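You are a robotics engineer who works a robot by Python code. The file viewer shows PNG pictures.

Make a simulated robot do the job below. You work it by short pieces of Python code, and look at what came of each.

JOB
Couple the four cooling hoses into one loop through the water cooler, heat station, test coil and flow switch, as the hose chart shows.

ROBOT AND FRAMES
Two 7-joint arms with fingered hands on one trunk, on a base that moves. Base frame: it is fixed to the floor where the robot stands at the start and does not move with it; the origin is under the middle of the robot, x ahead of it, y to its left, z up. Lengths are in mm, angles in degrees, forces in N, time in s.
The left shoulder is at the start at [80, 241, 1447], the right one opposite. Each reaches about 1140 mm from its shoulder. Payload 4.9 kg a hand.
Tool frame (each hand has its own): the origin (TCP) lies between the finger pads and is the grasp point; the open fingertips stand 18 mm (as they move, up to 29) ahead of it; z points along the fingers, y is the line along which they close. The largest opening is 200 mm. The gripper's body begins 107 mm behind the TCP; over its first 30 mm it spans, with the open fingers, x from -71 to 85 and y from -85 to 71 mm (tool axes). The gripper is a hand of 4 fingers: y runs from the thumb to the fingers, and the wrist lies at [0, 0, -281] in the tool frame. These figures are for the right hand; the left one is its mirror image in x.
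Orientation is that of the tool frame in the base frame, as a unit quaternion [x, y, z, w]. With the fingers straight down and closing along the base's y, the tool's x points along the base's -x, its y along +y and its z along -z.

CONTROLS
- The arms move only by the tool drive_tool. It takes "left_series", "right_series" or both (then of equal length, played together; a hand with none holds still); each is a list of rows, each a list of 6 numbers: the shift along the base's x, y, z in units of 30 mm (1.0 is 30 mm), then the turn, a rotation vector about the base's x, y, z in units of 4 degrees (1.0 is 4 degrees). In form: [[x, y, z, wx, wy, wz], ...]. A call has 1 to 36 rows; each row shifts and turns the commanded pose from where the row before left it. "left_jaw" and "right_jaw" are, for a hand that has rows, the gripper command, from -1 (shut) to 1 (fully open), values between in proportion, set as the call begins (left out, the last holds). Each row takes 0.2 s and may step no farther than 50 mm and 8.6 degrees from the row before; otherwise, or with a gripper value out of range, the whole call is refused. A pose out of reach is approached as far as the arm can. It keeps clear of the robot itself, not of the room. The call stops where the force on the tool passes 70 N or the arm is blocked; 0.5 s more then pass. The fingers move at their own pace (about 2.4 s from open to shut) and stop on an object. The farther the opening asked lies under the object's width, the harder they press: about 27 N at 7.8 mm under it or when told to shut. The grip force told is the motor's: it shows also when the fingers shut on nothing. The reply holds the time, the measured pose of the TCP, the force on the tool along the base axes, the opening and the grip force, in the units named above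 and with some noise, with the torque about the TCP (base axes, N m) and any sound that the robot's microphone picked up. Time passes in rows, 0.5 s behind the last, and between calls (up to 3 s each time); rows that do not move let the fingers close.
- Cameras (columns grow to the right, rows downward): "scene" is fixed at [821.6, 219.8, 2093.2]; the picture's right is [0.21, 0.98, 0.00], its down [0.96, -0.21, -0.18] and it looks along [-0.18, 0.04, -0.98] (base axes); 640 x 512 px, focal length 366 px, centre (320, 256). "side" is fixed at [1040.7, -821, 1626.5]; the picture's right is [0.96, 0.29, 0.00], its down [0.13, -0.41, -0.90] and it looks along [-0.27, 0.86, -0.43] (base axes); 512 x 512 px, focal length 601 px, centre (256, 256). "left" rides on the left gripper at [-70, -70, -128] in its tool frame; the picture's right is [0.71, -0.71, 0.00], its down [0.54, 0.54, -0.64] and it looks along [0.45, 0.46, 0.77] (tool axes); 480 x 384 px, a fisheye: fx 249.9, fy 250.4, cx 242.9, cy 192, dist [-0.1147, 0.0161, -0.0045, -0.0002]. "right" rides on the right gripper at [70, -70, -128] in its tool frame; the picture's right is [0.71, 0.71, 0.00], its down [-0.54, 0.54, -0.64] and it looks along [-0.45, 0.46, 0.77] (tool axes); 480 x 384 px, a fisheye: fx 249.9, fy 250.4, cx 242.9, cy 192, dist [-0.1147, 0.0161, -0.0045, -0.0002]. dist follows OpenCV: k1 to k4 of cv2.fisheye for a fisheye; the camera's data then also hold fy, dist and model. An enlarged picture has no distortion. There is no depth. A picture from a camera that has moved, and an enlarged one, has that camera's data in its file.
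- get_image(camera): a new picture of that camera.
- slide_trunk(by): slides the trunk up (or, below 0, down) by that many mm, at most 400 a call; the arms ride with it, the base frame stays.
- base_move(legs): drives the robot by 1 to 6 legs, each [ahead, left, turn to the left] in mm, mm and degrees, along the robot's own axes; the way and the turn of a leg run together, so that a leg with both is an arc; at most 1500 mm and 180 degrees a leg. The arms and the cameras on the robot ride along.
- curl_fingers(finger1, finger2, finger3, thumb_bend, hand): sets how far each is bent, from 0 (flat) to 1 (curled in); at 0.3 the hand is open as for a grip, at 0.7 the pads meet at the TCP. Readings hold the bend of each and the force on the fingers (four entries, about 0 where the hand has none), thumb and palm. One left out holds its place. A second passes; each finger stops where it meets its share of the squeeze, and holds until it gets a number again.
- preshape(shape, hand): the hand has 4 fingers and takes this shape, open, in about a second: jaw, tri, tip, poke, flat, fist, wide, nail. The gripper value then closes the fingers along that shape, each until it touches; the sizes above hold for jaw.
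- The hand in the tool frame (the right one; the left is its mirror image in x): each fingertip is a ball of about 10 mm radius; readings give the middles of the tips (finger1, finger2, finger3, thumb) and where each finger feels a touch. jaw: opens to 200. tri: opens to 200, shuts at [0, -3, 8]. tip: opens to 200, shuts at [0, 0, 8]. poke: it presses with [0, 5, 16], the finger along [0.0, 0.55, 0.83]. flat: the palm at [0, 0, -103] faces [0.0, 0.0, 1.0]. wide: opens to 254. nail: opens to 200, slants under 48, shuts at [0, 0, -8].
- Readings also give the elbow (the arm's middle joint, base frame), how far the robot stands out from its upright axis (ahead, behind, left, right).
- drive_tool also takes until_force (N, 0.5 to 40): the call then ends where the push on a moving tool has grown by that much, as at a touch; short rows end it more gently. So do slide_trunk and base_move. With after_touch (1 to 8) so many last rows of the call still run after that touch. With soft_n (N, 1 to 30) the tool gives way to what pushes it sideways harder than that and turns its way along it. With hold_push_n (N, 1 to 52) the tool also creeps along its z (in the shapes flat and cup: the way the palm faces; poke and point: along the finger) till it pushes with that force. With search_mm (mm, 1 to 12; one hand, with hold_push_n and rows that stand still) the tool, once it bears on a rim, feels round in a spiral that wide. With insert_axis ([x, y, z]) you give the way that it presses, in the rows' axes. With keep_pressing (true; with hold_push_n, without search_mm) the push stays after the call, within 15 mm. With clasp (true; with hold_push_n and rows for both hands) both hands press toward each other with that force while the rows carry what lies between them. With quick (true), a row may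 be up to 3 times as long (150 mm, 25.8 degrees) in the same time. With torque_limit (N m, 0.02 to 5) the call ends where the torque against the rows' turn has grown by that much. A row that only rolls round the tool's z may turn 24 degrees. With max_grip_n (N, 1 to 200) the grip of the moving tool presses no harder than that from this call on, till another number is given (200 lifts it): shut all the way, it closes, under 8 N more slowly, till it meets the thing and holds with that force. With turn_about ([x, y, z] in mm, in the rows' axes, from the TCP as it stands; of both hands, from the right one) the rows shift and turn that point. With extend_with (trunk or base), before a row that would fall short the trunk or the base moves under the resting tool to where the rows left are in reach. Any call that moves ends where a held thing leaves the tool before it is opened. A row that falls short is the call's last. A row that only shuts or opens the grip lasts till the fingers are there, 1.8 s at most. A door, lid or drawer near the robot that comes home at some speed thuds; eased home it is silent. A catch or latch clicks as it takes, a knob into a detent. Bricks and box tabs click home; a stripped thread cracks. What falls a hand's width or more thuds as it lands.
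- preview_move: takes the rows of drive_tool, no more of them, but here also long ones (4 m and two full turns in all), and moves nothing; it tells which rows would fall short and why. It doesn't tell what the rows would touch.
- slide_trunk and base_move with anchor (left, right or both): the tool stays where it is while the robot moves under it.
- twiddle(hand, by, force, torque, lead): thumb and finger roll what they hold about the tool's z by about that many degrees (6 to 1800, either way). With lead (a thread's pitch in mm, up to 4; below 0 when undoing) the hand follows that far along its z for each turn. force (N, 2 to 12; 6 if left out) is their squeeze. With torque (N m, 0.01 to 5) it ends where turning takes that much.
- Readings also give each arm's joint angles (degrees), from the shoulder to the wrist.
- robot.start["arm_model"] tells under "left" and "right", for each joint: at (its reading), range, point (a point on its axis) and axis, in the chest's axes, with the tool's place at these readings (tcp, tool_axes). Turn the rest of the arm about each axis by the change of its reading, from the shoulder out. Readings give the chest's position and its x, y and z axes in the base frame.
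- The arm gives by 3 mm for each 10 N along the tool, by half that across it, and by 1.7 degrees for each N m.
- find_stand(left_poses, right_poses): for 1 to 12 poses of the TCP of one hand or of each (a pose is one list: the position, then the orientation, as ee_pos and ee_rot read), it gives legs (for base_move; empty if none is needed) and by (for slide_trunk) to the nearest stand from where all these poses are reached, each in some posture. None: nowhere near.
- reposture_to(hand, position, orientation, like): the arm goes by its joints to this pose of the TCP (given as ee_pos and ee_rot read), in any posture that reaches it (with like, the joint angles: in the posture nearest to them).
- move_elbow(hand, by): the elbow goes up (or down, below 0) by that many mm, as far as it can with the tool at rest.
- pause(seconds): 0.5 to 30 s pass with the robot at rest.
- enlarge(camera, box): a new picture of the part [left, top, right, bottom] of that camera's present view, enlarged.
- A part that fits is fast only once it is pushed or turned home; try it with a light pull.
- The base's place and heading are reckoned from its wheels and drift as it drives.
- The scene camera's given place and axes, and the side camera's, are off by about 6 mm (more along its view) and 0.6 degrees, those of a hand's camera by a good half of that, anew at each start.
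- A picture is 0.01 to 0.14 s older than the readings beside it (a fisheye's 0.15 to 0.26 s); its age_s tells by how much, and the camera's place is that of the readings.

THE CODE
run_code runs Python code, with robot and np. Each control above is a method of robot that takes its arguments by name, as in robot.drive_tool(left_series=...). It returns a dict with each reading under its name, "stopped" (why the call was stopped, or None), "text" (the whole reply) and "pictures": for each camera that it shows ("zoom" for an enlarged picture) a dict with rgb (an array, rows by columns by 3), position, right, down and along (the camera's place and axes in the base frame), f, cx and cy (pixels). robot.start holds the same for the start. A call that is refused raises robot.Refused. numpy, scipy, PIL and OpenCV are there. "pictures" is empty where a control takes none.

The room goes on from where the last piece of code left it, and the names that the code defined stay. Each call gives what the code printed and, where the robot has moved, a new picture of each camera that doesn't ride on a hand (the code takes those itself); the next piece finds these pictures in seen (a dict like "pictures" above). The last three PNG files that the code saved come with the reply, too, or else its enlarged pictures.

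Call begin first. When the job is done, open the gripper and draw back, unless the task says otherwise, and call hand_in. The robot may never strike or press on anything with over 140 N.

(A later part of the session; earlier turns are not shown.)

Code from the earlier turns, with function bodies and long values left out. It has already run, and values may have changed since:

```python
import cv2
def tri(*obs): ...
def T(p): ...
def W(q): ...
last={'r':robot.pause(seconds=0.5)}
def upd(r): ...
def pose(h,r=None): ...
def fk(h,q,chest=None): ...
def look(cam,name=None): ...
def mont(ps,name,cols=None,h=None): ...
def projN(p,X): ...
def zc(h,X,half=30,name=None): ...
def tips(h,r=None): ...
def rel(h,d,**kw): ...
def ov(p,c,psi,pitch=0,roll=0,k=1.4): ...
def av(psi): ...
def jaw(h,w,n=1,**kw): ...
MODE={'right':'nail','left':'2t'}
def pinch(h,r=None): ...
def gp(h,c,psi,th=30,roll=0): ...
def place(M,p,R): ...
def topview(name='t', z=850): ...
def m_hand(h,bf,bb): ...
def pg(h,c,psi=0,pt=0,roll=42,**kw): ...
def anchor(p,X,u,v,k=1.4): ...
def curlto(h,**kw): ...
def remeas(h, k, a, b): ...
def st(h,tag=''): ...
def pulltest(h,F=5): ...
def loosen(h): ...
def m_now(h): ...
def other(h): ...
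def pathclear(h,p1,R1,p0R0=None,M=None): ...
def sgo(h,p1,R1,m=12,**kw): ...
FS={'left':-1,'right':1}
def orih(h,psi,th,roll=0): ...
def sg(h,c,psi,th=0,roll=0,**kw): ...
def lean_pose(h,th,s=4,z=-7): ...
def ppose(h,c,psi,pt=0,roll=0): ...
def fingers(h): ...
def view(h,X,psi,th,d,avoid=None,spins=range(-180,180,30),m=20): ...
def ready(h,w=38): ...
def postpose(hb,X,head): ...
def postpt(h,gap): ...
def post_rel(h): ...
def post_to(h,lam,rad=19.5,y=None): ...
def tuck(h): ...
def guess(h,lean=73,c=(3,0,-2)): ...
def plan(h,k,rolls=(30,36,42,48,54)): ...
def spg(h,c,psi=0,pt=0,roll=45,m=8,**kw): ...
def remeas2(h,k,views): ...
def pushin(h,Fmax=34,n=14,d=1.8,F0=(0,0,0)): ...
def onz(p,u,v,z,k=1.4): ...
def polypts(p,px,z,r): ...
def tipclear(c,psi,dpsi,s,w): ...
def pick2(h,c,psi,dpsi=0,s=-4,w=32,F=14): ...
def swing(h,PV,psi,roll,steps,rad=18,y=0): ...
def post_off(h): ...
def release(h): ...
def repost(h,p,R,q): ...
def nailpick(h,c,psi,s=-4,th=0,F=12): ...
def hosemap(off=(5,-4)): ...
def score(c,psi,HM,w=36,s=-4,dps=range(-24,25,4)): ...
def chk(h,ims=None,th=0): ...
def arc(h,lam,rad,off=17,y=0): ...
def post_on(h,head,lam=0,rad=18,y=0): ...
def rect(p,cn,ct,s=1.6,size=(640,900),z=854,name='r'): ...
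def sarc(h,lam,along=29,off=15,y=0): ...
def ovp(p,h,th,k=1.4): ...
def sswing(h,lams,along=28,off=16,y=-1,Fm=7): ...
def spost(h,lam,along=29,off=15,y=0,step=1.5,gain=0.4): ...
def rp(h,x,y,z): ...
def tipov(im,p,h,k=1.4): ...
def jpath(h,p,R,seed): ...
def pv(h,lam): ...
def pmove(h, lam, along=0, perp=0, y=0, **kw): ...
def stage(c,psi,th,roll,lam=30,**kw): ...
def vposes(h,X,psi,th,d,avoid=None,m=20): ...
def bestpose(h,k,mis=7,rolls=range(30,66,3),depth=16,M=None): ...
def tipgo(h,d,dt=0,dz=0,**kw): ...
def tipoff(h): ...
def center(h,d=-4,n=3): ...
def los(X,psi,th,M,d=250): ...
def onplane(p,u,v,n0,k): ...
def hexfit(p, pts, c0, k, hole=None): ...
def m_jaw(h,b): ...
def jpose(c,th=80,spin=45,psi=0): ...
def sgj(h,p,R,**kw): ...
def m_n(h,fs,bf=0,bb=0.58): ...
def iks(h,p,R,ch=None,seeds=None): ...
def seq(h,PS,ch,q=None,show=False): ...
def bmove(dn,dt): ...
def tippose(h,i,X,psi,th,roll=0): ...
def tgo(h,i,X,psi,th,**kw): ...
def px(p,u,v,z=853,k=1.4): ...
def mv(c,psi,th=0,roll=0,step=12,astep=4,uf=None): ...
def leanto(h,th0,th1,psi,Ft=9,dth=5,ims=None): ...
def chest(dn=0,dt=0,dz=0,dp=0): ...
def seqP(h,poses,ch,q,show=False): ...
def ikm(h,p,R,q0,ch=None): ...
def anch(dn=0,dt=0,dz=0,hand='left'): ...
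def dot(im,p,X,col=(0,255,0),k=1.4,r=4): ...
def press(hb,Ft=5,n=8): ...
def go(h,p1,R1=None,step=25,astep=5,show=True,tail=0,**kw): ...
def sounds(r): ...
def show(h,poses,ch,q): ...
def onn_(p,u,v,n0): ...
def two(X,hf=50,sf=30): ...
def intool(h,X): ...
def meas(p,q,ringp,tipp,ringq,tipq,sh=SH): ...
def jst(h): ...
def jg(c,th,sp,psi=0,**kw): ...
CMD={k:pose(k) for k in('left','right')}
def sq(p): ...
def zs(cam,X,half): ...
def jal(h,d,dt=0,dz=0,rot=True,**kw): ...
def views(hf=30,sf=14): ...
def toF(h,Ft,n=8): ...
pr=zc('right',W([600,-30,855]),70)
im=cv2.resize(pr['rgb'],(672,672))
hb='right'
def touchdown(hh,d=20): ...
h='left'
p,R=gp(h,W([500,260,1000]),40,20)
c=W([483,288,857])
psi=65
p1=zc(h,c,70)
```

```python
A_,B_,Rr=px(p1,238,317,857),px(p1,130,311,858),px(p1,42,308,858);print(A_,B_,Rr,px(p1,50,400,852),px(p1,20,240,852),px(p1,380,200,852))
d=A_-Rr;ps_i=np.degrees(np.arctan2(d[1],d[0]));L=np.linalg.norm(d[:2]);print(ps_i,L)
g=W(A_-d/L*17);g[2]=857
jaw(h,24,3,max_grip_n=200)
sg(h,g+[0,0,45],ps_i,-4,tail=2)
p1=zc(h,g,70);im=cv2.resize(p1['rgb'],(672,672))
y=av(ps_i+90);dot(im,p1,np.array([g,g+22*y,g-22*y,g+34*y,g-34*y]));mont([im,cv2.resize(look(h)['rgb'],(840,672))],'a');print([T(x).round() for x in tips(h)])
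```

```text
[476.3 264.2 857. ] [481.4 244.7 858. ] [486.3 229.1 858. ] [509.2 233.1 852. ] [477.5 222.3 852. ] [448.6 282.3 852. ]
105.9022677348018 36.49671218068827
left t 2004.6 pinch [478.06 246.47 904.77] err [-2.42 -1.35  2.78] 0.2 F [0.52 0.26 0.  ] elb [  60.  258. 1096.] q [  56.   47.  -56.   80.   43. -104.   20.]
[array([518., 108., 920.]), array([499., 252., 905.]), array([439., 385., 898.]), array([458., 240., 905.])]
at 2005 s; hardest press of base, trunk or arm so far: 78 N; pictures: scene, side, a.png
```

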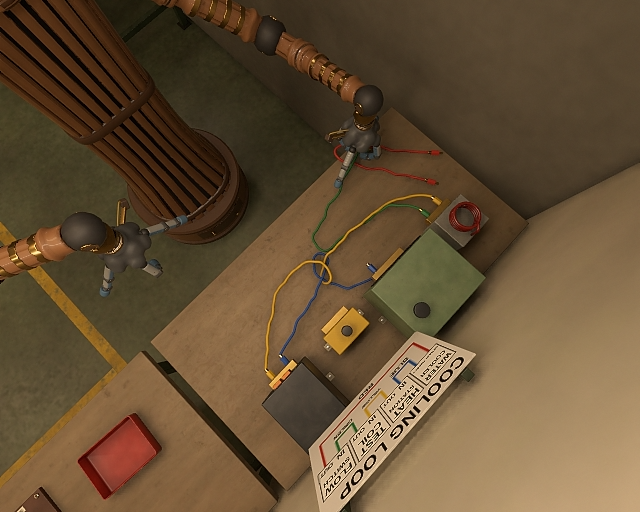

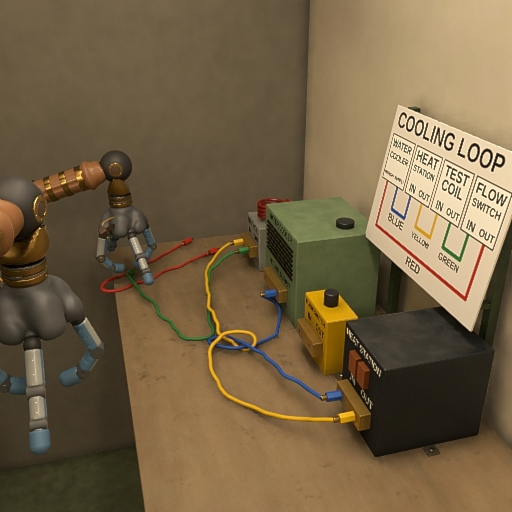

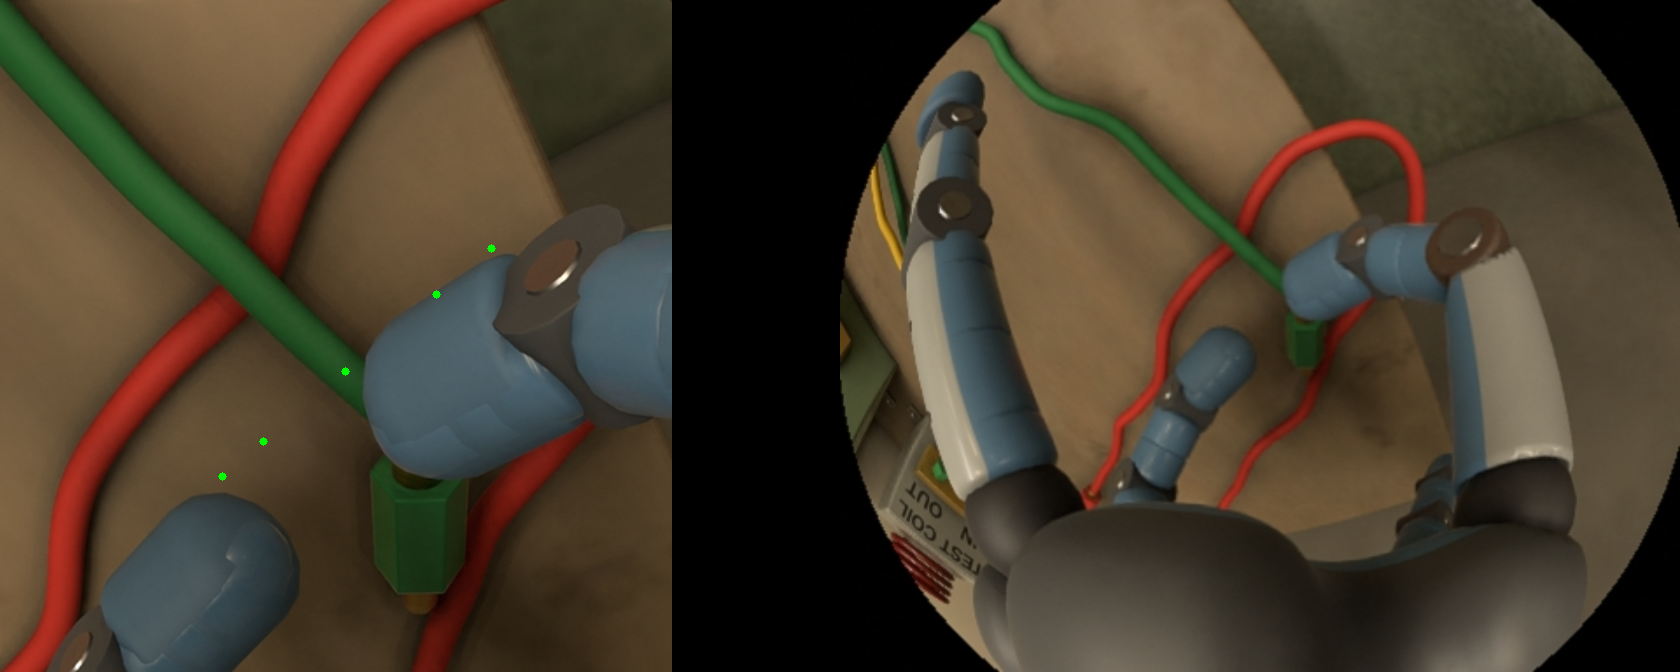

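```python
nailpick(h,g,118,s=0,th=-6,F=10)
p1=zc(h,pinch(h),60);mont([cv2.resize(p1['rgb'],(672,672)),cv2.resize(zs('side',pinch(h),40)['rgb'],(672,672))],'a')
```

```text
clear [('table', 23.5), ('wall', 166.5), ('b3', 265.0)] [('table', -2.5), ('wall', 166.5), ('b3', 265.4)]
settle [-1.97 -0.64  1.76] -> [-0.13 -1.47  1.16] 0.18
settle [ 1.72 -1.01  0.36] -> [-0.2  -0.48 -0.04] 0.18
  >> ["stopped in row 8 (left hand): the force on the tool changed by as much as was asked; the commanded pose now lies on the row's line, as far along as the tool got"]
tips z [879.9 860.1 848.8 860.1] off [-1.24  1.    3.1 ] [0.0, 2.0, 0.0, 0.0, 1.5, 0.0]
left tips [-0.4, 12.7, -6.8] [-0.2, -11.2, -7.4] F [0.0, 0.0, 0.0, 0.0, 0.0, 0.0] w 2.7 touch None ext [-0.76  0.85  0.3 ]
left tips [-0.4, 12.7, -6.8] [-0.2, -11.2, -7.4] F [0.0, 0.1, 0.1, 0.1, 0.0, 0.0] w 2.7 touch None ext [-0.25 -0.22 -0.21]
at 2017 s; hardest press of base, trunk or arm so far: 78 N; pictures: scene, side, a.png
```

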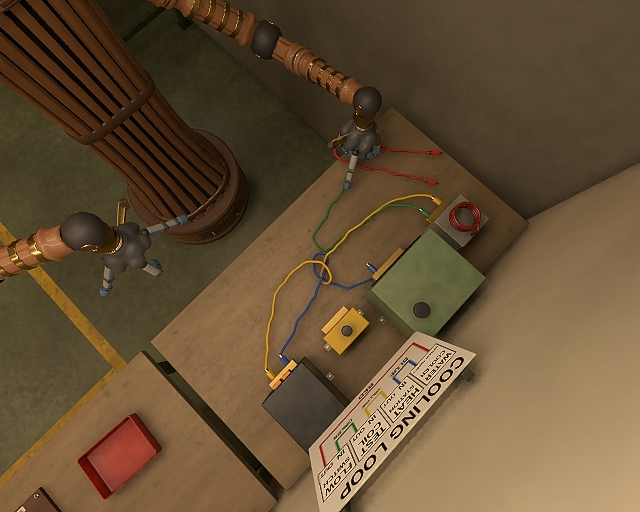

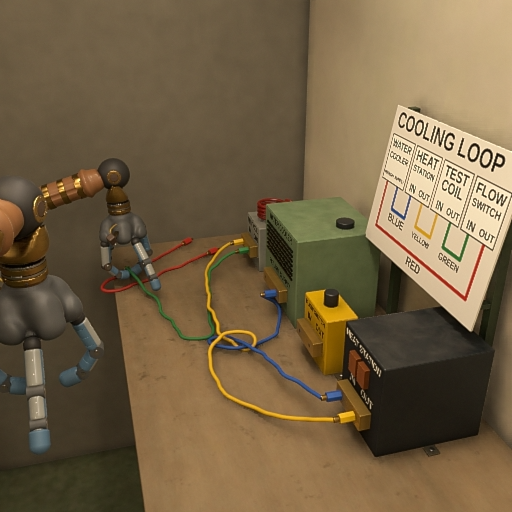

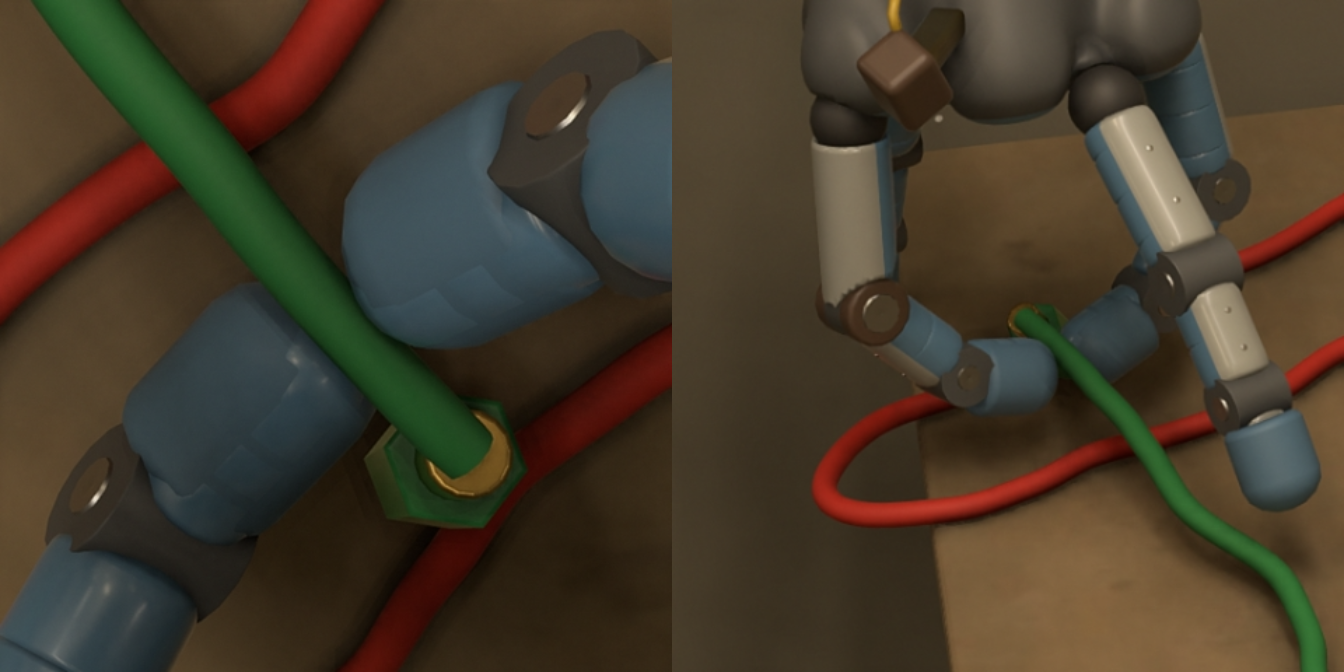

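```python
ims=[]
def cr(c,psi,th=-6,**kw):
    sg(h,W(c),psi,th,**{'step':8,'astep':3,'tail':2,'m':3,**kw});ims.append(zc(h,pinch(h),70));ims.append(zs('side',pinch(h)+W([40,-60,-30]),80))
cr([478,240,925],112)
cr([420,190,925],130)
mont(ims,'a',cols=2);topview('t')
```

```text
left t 2019.0 pinch [478.77 240.3  923.79] err [-0.07  0.36 -0.34] 0.2 F [ 0.89 -0.46 -0.5 ] elb [  63.  258. 1094.] q [  56.   46.  -53.   82.   44. -107.   26.]
left t 2022.4 pinch [419.64 190.56 924.04] err [-0.44  0.35 -0.24] 0.4 F [-0.51  1.05  0.2 ] elb [  11.  246. 1049.] q [  63.   39.  -59.   98.   41. -110.   50.]
at 2023 s; hardest press of base, trunk or arm so far: 78 N; pictures: scene, side, a.png, t.png
```

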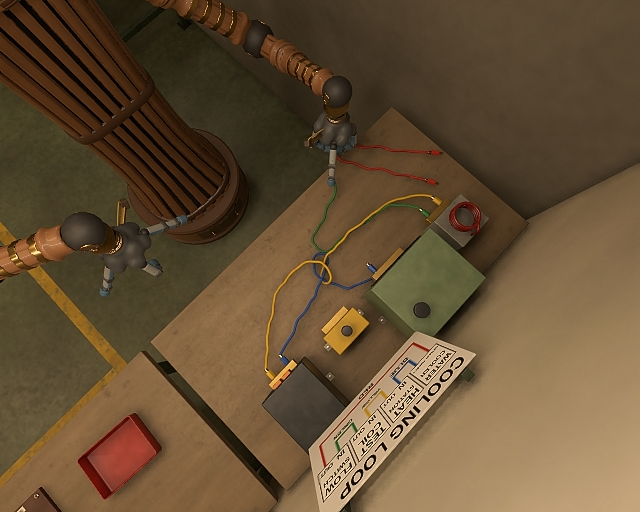

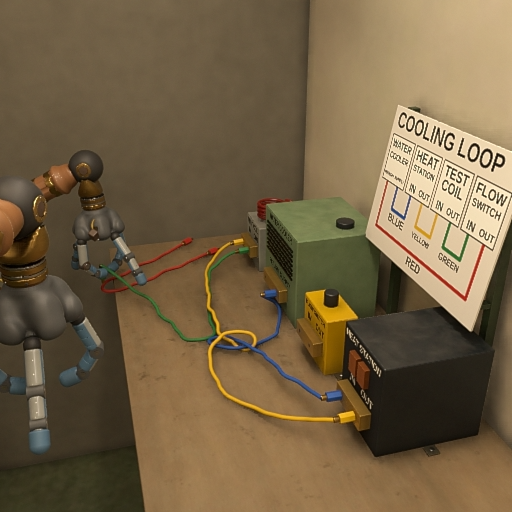

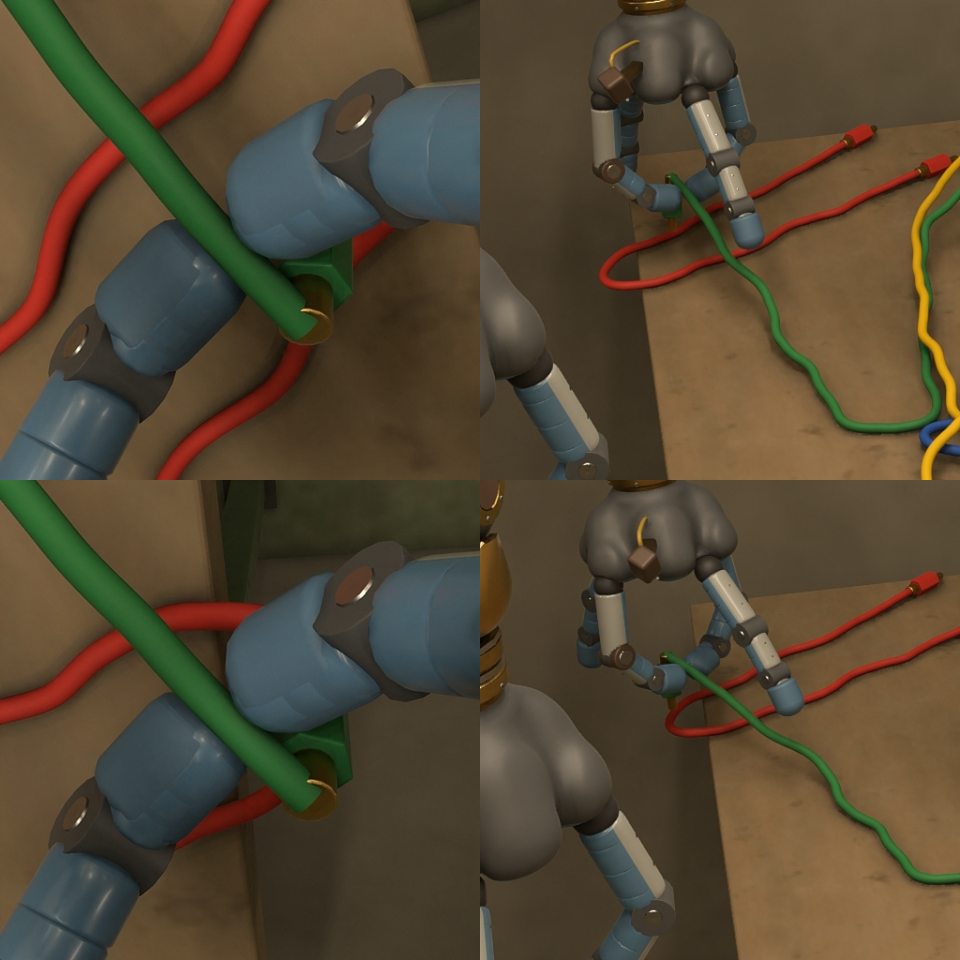

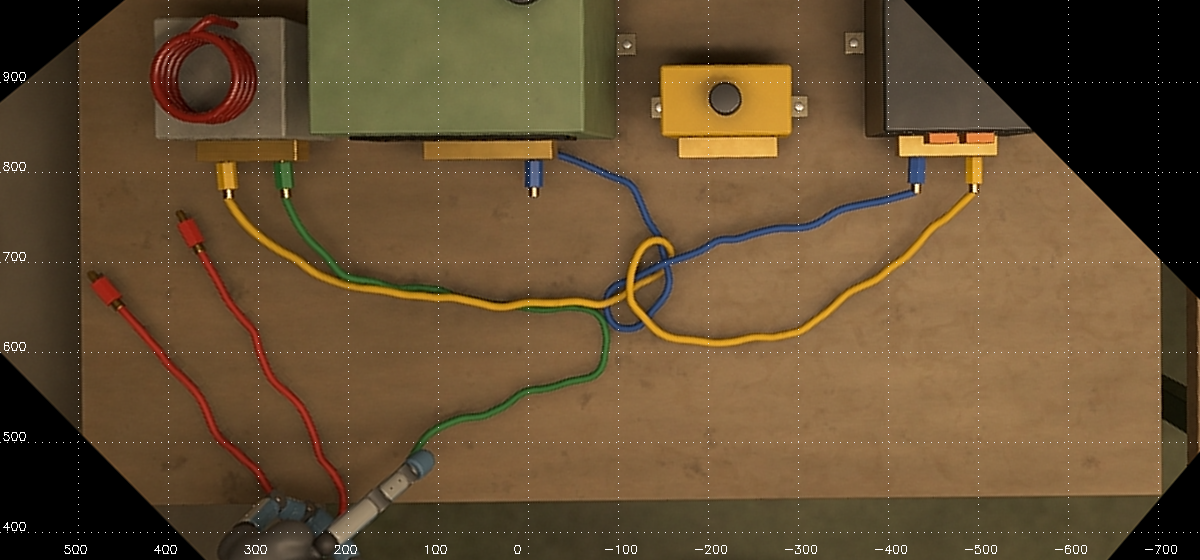

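```python
ims=[]
cr([378,140,912],158,-14)
cr([362,100,885],174,-24)
cr([366,92,825],178,-45)
mont(ims,'a',cols=3)
```

```text
left t 2026.2 pinch [378.44 141.46 907.84] err [ 0.37  1.24 -3.44] 0.4 F [-0.48  0.91  1.  ] elb [-61. 203. 999.] q [  74.   28.  -67.  113.   34. -107.   78.]
left t 2029.3 pinch [362.13 100.07 883.79] err [-0.   -0.12 -0.49] 0.4 F [-0.87  0.68 -0.2 ] elb [-118.   74.  945.] q [ 87.   8. -75. 122.  14. -99.  81.]
left t 2032.4 pinch [365.75  93.29 823.81] err [-0.6   1.09 -0.54] 0.5 F [ 0.16  0.25 -0.6 ] elb [-153. -160.  961.] q [ 84. -24. -48. 120.  13. -69.  45.]
at 2033 s; hardest press of base, trunk or arm so far: 78 N; pictures: scene, side, a.png
```

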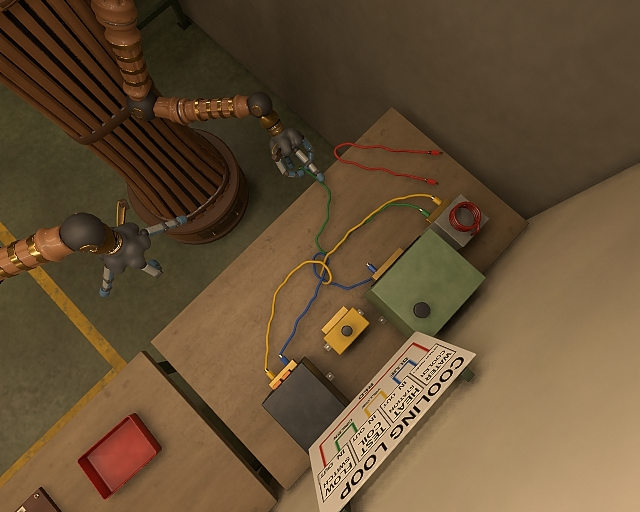

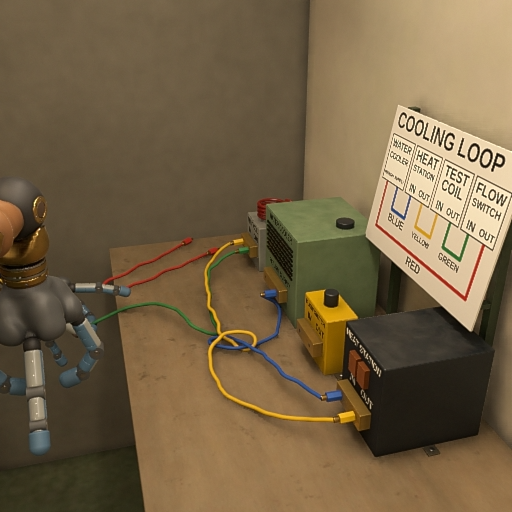

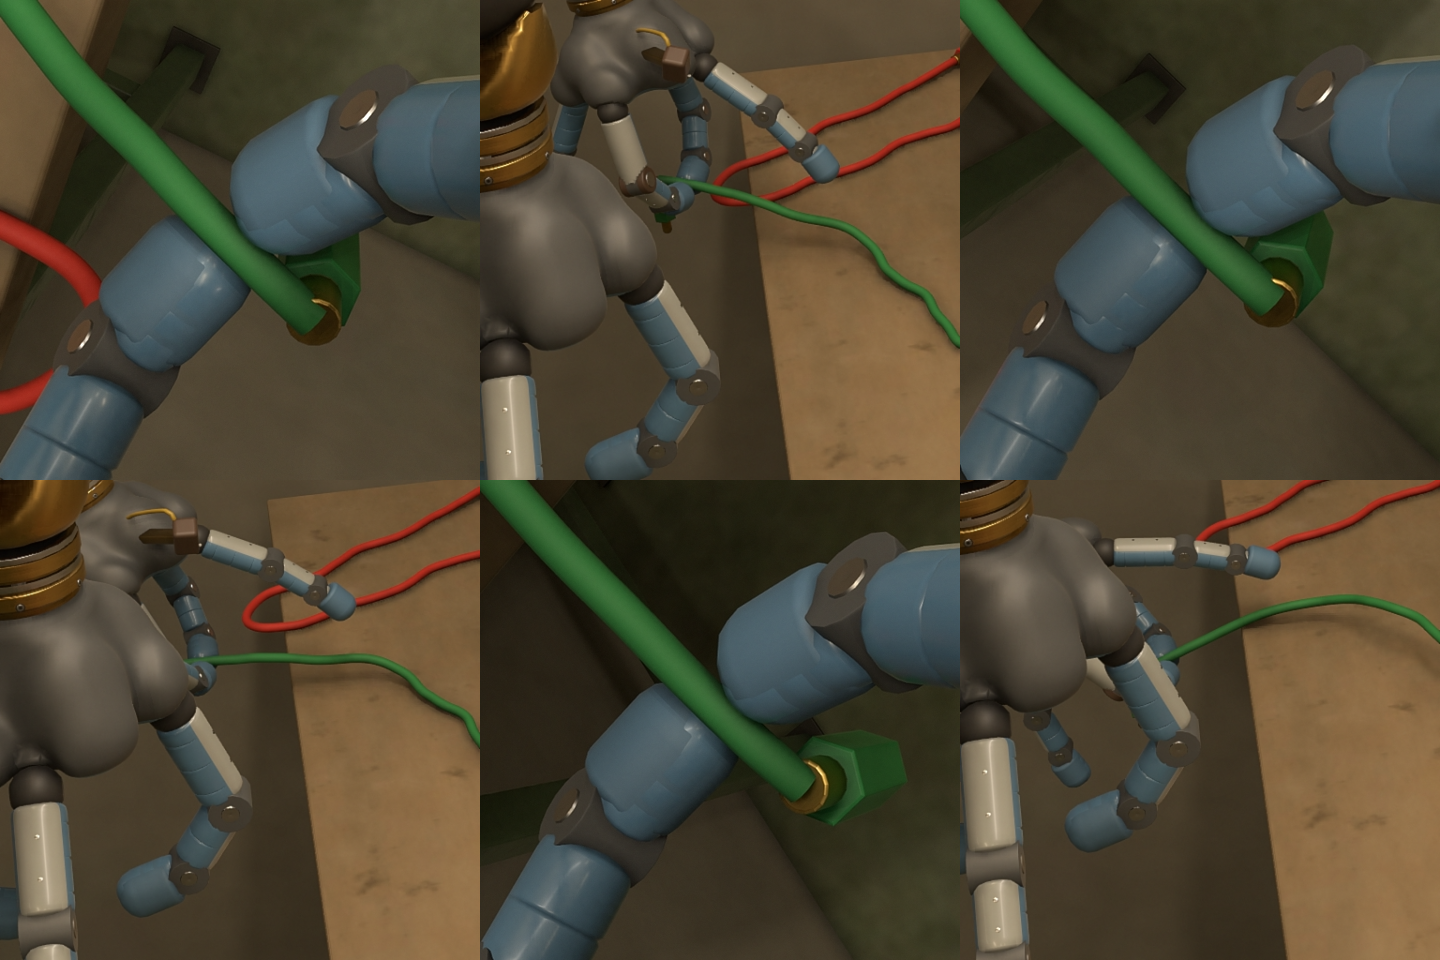

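```python
rel(h,[4,0,-10],step=3,show=False)
jaw(h,20,6,max_grip_n=5);jaw(h,40,6,max_grip_n=200)
rel(h,[-25,0,50],step=8,show=False,until_force=4)
r=upd(robot.move_elbow(hand=h,by=120));sounds(r);CMD[h]=pose(h);print(T(r['left_elbow']),r['left_joint angles'])
sg('right',W([560,-620,1100]),90,0)
mont([cv2.resize(look(h)['rgb'],(840,672)),cv2.resize(zs('side',W([400,90,820]),80)['rgb'],(672,672))],'a')
```

```text
>> ['left hand out of reach, approached as far as the arm can: row 1']
[ -64.78 -254.71 1028.2 ] [105.3, -40.3, -55.0, 126.4, 8.8, -78.6, 24.6]
right t 2047.0 pinch [ 557.83 -619.31 1100.7 ] err [-2.02  0.81  0.9 ] 0.3 F [-0.36 -0.36  0.  ] elb [ 169. -770. 1366.] q [ 44.  88. -88.  73.  87. -91.  28.]
at 2047 s; hardest press of base, trunk or arm so far: 78 N; pictures: scene, side, a.png
```

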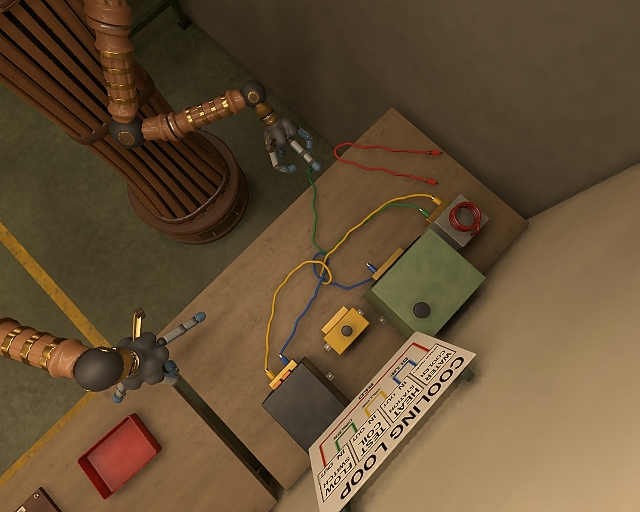

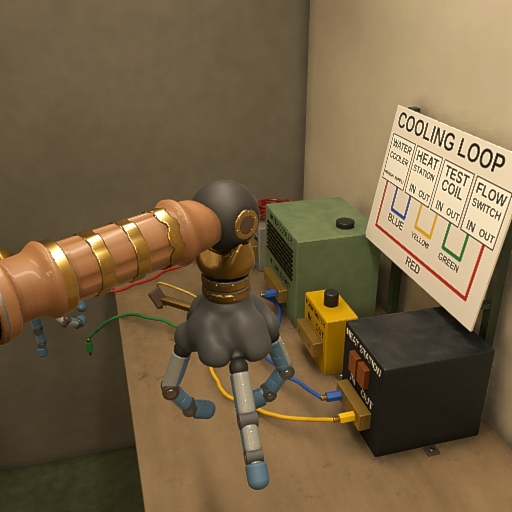

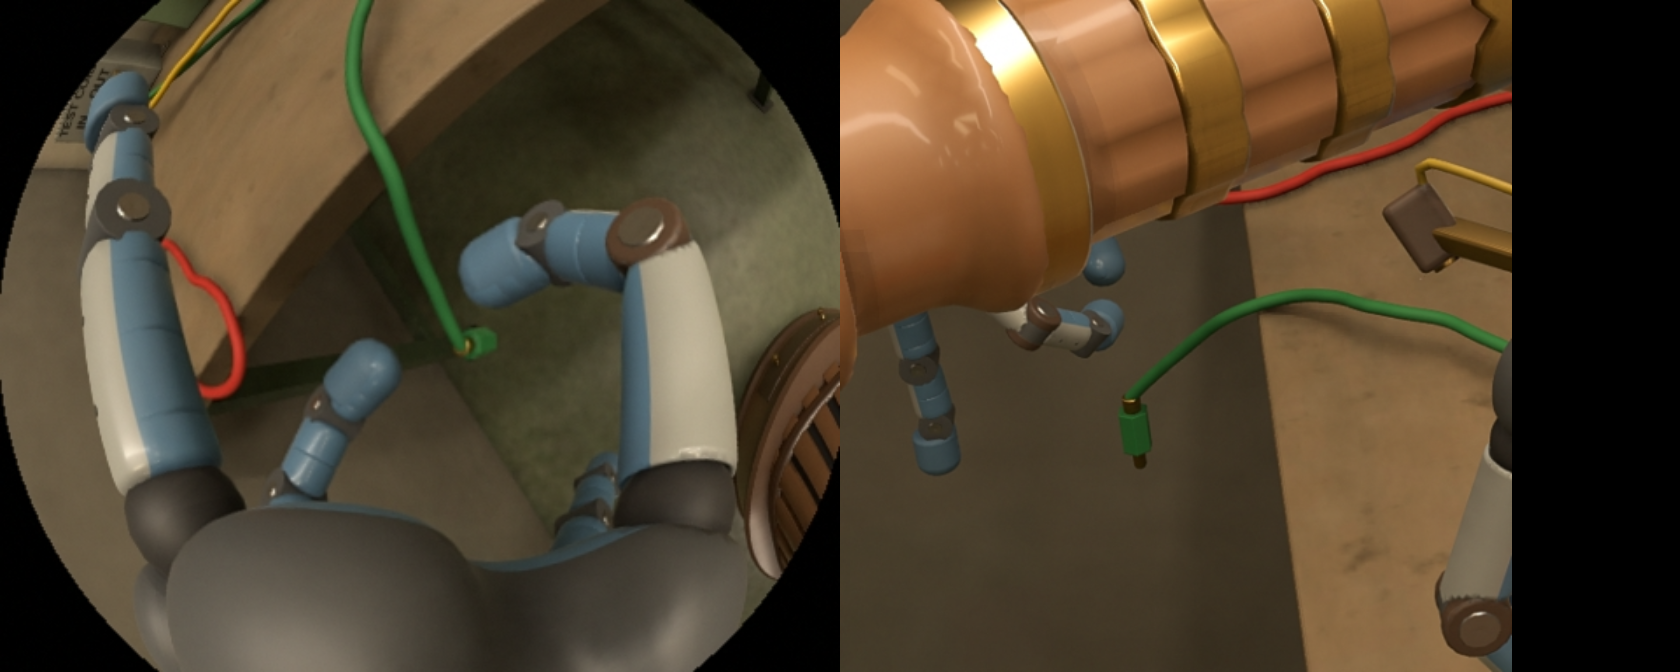

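```python
def jpath2(h,p,R,seed):
    q0=np.array(last['r'][h+'_joint angles']);q=jpath(h,p,R,seed)
    for s in np.linspace(0,1,7):
        a,b,pts=fk(h,q0+(q-q0)*s);P=place(m_now(h),a,b);print(T(a).round(),'elb',T(pts[3]).round(),'lowest',P[:,2].min().round())
    return q
p,R=jpose(W([300,70,980]),15,135)
q=jpath2(h,p,R,[70,55,-100,120,35,-85,30])
```

```text
[ 79.  67. -99. 134.  55. -91.  10.] 0.0 [ -37.  387. 1206.] dev 124 clear 84.3 other 417
[348.  90. 861.] elb [ -63. -260. 1027.] lowest 768.0
[383. 124. 927.] elb [-101. -149.  963.] lowest 832.0
[407. 113. 983.] elb [-123.  -22.  937.] lowest 905.0
[ 410.   77. 1013.] elb [-125.  109.  951.] lowest 965.0
[ 389.   44. 1015.] elb [-108.  229. 1005.] lowest 992.0
[ 348.   38. 1000.] elb [ -77.  325. 1092.] lowest 988.0
[298.  70. 988.] elb [ -37.  387. 1206.] lowest 972.0
at 2047 s; hardest press of base, trunk or arm so far: 78 N; pictures: none, as the robot has not moved
```

```python
repost(h,p,R,q)
upd(robot.preshape(shape='jaw',hand=h));upd(robot.pause(seconds=0.5));jaw(h,50,8,max_grip_n=200);MODE[h]='jaw';CMD[h]=pose(h)
sg('right',W([600,-700,1150]),90,0)
jg([290,60,900],15,135)
pa=zs('scene',W([350,70,780]),22);pb=zs('side',W([350,70,800]),45);p1=zc(h,W([350,70,780]),70)
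mont([cv2.resize(x['rgb'],(630,630)) for x in (pa,pb,p1)],'a')
```

```text
[79.0, 67.2, -98.6, 134.8, 55.1, -91.4, 10.6] [ -39.12  389.79 1203.4 ] None 2055.3
right t 2063.1 pinch [ 600.96 -699.32 1151.2 ] err [1.08 0.83 1.4 ] 0.3 F [-0.13 -0.39  0.2 ] elb [ 185. -752. 1400.] q [ 41.  91. -86.  56.  89. -94.  13.]
left t 2065.4 pinch [288.56  60.2  900.35] err [-0.58  0.21  0.47] 0.4 F [ 1.02  0.65 -0.5 ] elb [ -57.  377. 1166.] q [  81.   62. -109.  131.   45.  -87.   10.]
[0.0, 0.0, 0.0, 0.1, 0.0, 0.0] [[-34.1, -0.3, 8.1], [-1.3, 34.3, 8.3], [35.0, 0.1, 8.0], [0.1, -35.4, 7.5]] ext [ 1.02  0.65 -0.5 ]
at 2065 s; hardest press of base, trunk or arm so far: 78 N; pictures: scene, side, a.png
```

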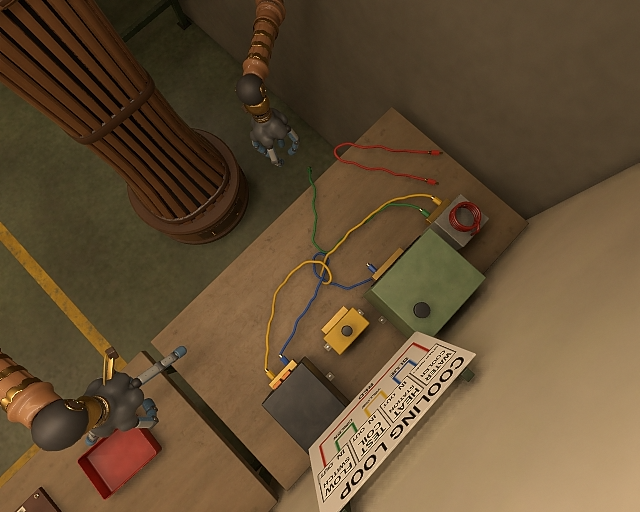

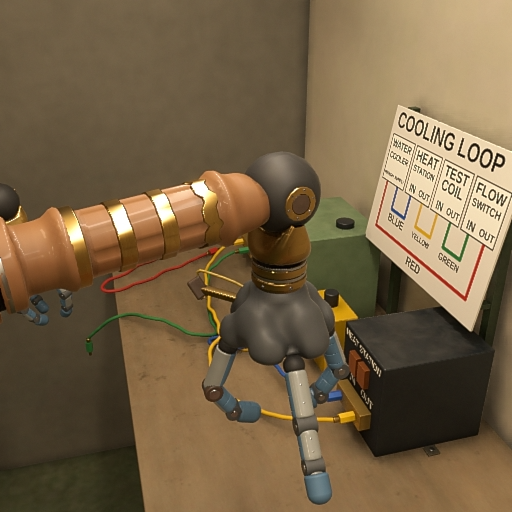

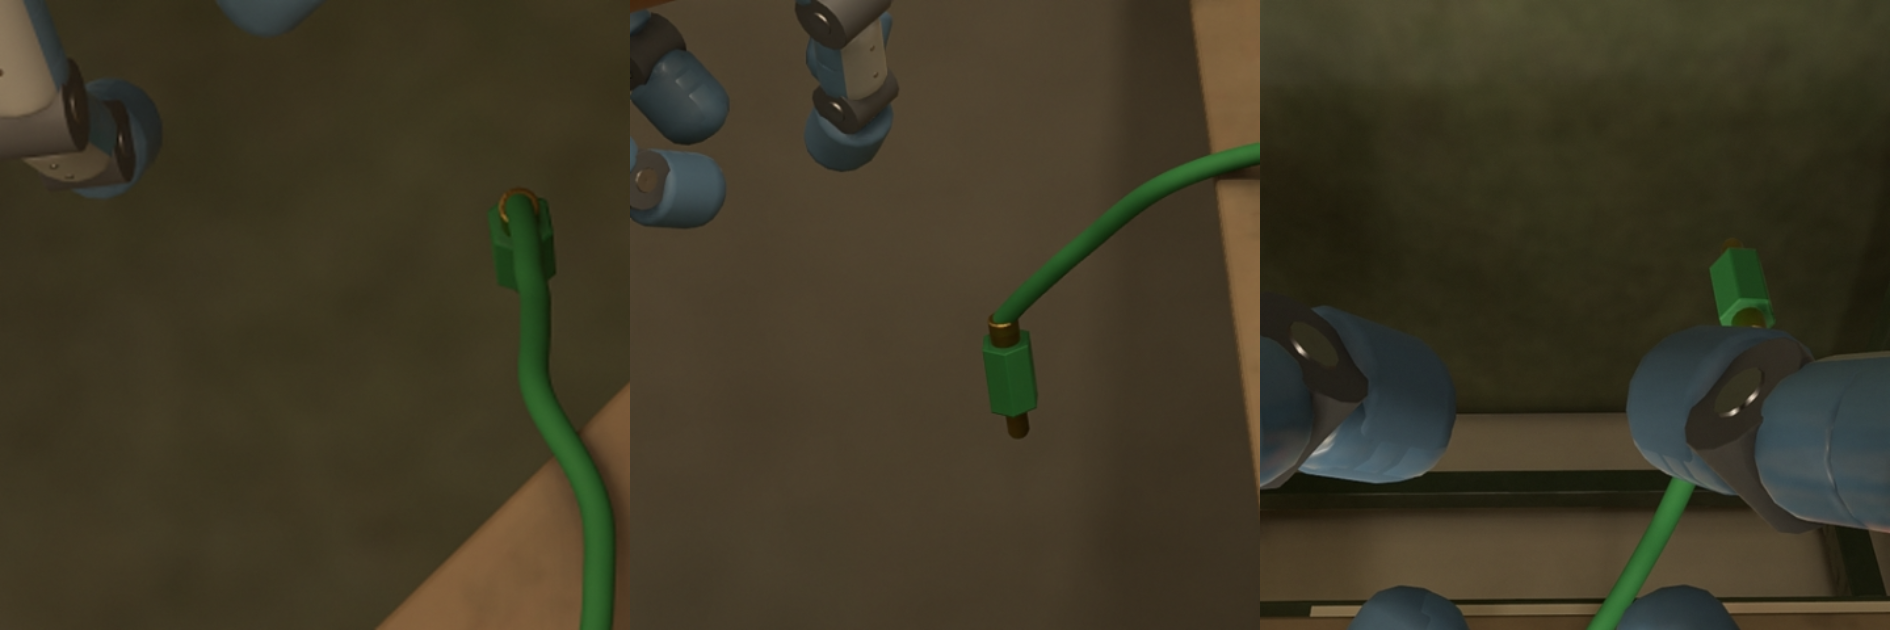

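```python
k=630/480;tp=tips(h)
u,v=projN(pb,tp);print(np.c_[u*k+630,v*k])
pb_=anchor(pb,tp[[0,3]].mean(0),(690+686)/2-630,(105+188)/2,k=k)
tipX,r1=tri((pb_,(1018-630)/k,432/k),(p1,(1732-1260)/k,243/k));hexr,r2=tri((pb_,(1006-630)/k,342/k),(p1,(1747-1260)/k,315/k),)
print(T(tipX),r1,T(hexr),r2, T(onz(dict(pa,position=pa['position']+W([4.3,-4,0])),519/k,205/k,hexr[2]+10)) if True else '')
RG=hexr+np.array([0,0,10.])
jg(T(RG)+[-2,0,32],10,135,-35,step=8,tail=3)
p2=zc(h,RG,60);pb=zs('side',RG,30);mont([cv2.resize(x['rgb'],(672,672)) for x in (p2,pb)],'a')
```

```text
[[651.94 169.31]
 [791.68 120.97]
 [797.3   46.77]
 [655.26  96.1 ]]
  camera shift [-10.28   2.22   6.05]
[353.64 129.14 713.21] [2.36 2.36] [353.94 129.21 753.08] [2.56 2.56] [321.01 114.42 763.08]
left t 2073.9 pinch [351.31 131.17 794.38] err [ 0.04  1.53 -0.66] 0.3 F [ 0.54 -0.83 -0.1 ] elb [ -18.  384. 1206.] q [  76.   69. -114.  107.   61.  -65.  -39.]
[0.1, 0.0, 0.1, 0.0, 0.1, 0.0] [[-34.1, -0.3, 8.1], [-1.3, 34.3, 8.3], [35.0, 0.1, 8.0], [0.1, -35.4, 7.5]] ext [-0.49 -0.48 -0.11]
at 2074 s; hardest press of base, trunk or arm so far: 78 N; pictures: scene, side, a.png
```

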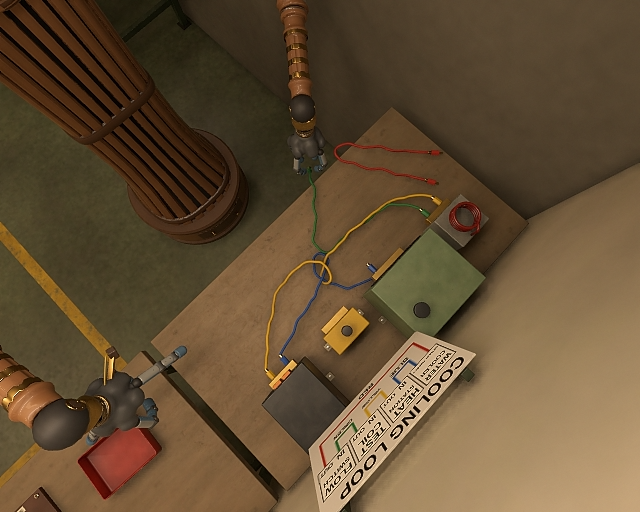

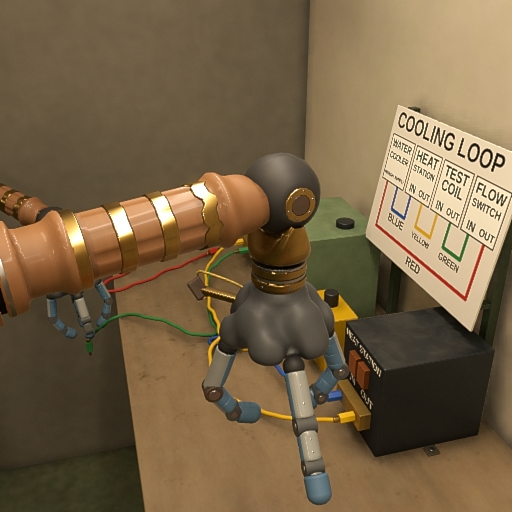

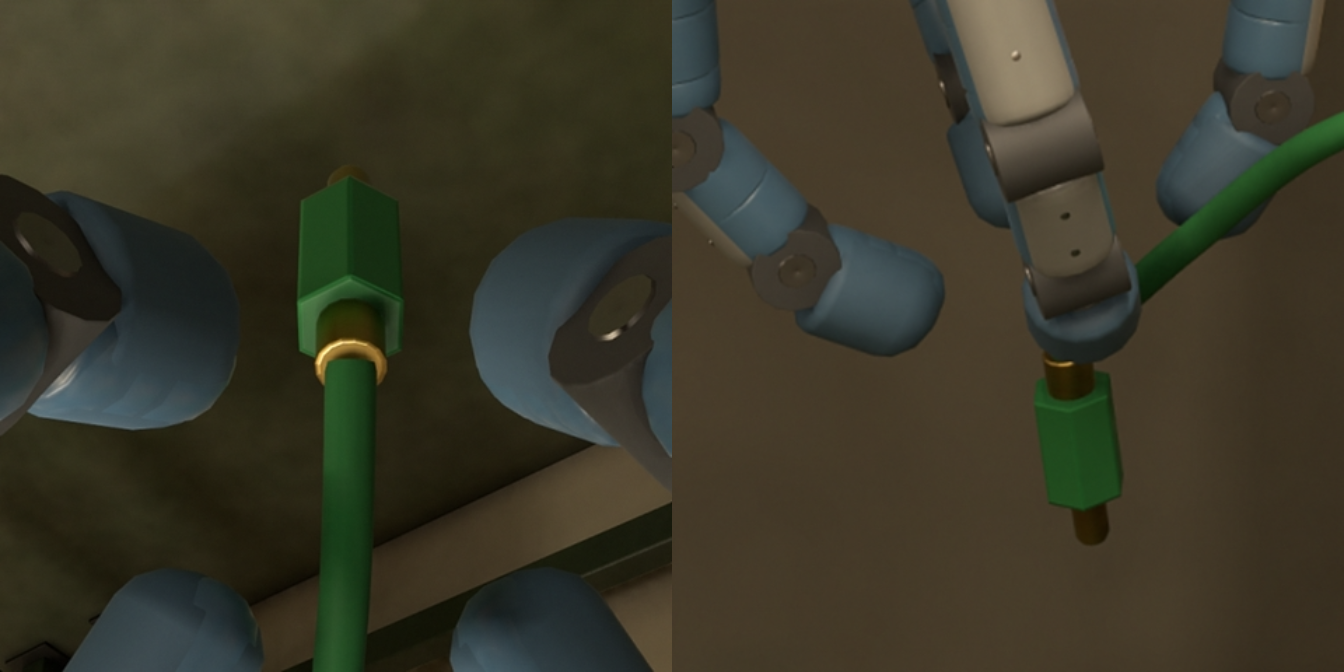

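```python
tp=tips(h);u,v=projN(pb,tp);print(np.c_[u*1.4+672,v*1.4],last['r']['left_fingertips'])
sh=pb_['position']-zs('side',RG,30)['position'];print(T(sh))
c,a=meas(p2,pb,(350,365),(348,178),(1067-672,357),(1093-672,537),sh)
im=cv2.resize(pb['rgb'],(672,672));dot(im,dict(pb,position=pb['position']+sh),tp);mont([im],'a')
```

```text
[[ 837.21  277.32]
 [1007.27  286.31]
 [1135.02  173.76]
 [ 958.08  166.84]] [[-34.1, -0.3, 8.1], [-1.3, 34.3, 8.3], [35.0, 0.1, 8.0], [0.1, -35.4, 7.5]]
[-10.28   2.22   6.05]
len 50.5 res [1.8 1.8] [2.2 2.2] centre in tool [-5.19 -6.22 63.04] axis [-0.13 -0.13  0.98] angle 10.6 world [353.83 130.35 738.82] [-0.01  0.   -1.  ]
at 2074 s; hardest press of base, trunk or arm so far: 78 N; pictures: a.png
```

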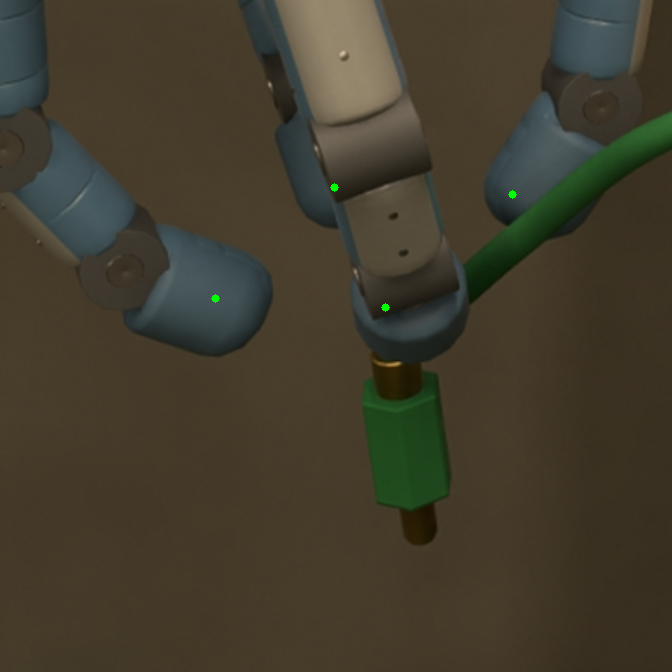

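```python
sh=anchor(pb,tp.mean(0),377,246)['position']-pb['position']
c,a=meas(p2,pb,(350,365),(348,178),(1067-672,357),(1093-672,537),sh)
jg(T(c-7*a),10,135,-35,step=4,tail=3)
d=c-7*a-tips(h).mean(0);print(T(d));rel(h,T(d),step=2,tail=2,show=False)
p2=zc(h,c,60);pb=zs('side',c,30);im=cv2.resize(pb['rgb'],(672,672));dot(im,dict(pb,position=pb['position']+sh),tips(h));mont([cv2.resize(p2['rgb'],(672,672)),im],'a')
```

```text
camera shift [-13.53   3.09   6.07]
len 50.4 res [0.6 0.6] [0.8 0.8] centre in tool [-7.03 -6.73 61.63] axis [-0.13 -0.13  0.98] angle 10.4 world [351.75 130.65 739.92] [-0.  0. -1.]
left t 2078.4 pinch [351.07 132.28 747.38] err [-0.03  1.21  0.5 ] 0.3 F [-0.31  0.08  0.3 ] elb [ -18.  376. 1182.] q [  75.   66. -117.  102.   58.  -61.  -41.]
[0.0, 0.0, 0.0, 0.0, 0.0, 0.0] [[-34.1, -0.3, 8.1], [-1.3, 34.3, 8.3], [35.0, 0.1, 8.0], [0.1, -35.4, 7.5]] ext [ 0.07 -0.08  0.03]
[ 0.15 -1.51 -0.48]
at 2079 s; hardest press of base, trunk or arm so far: 78 N; pictures: scene, side, a.png
```

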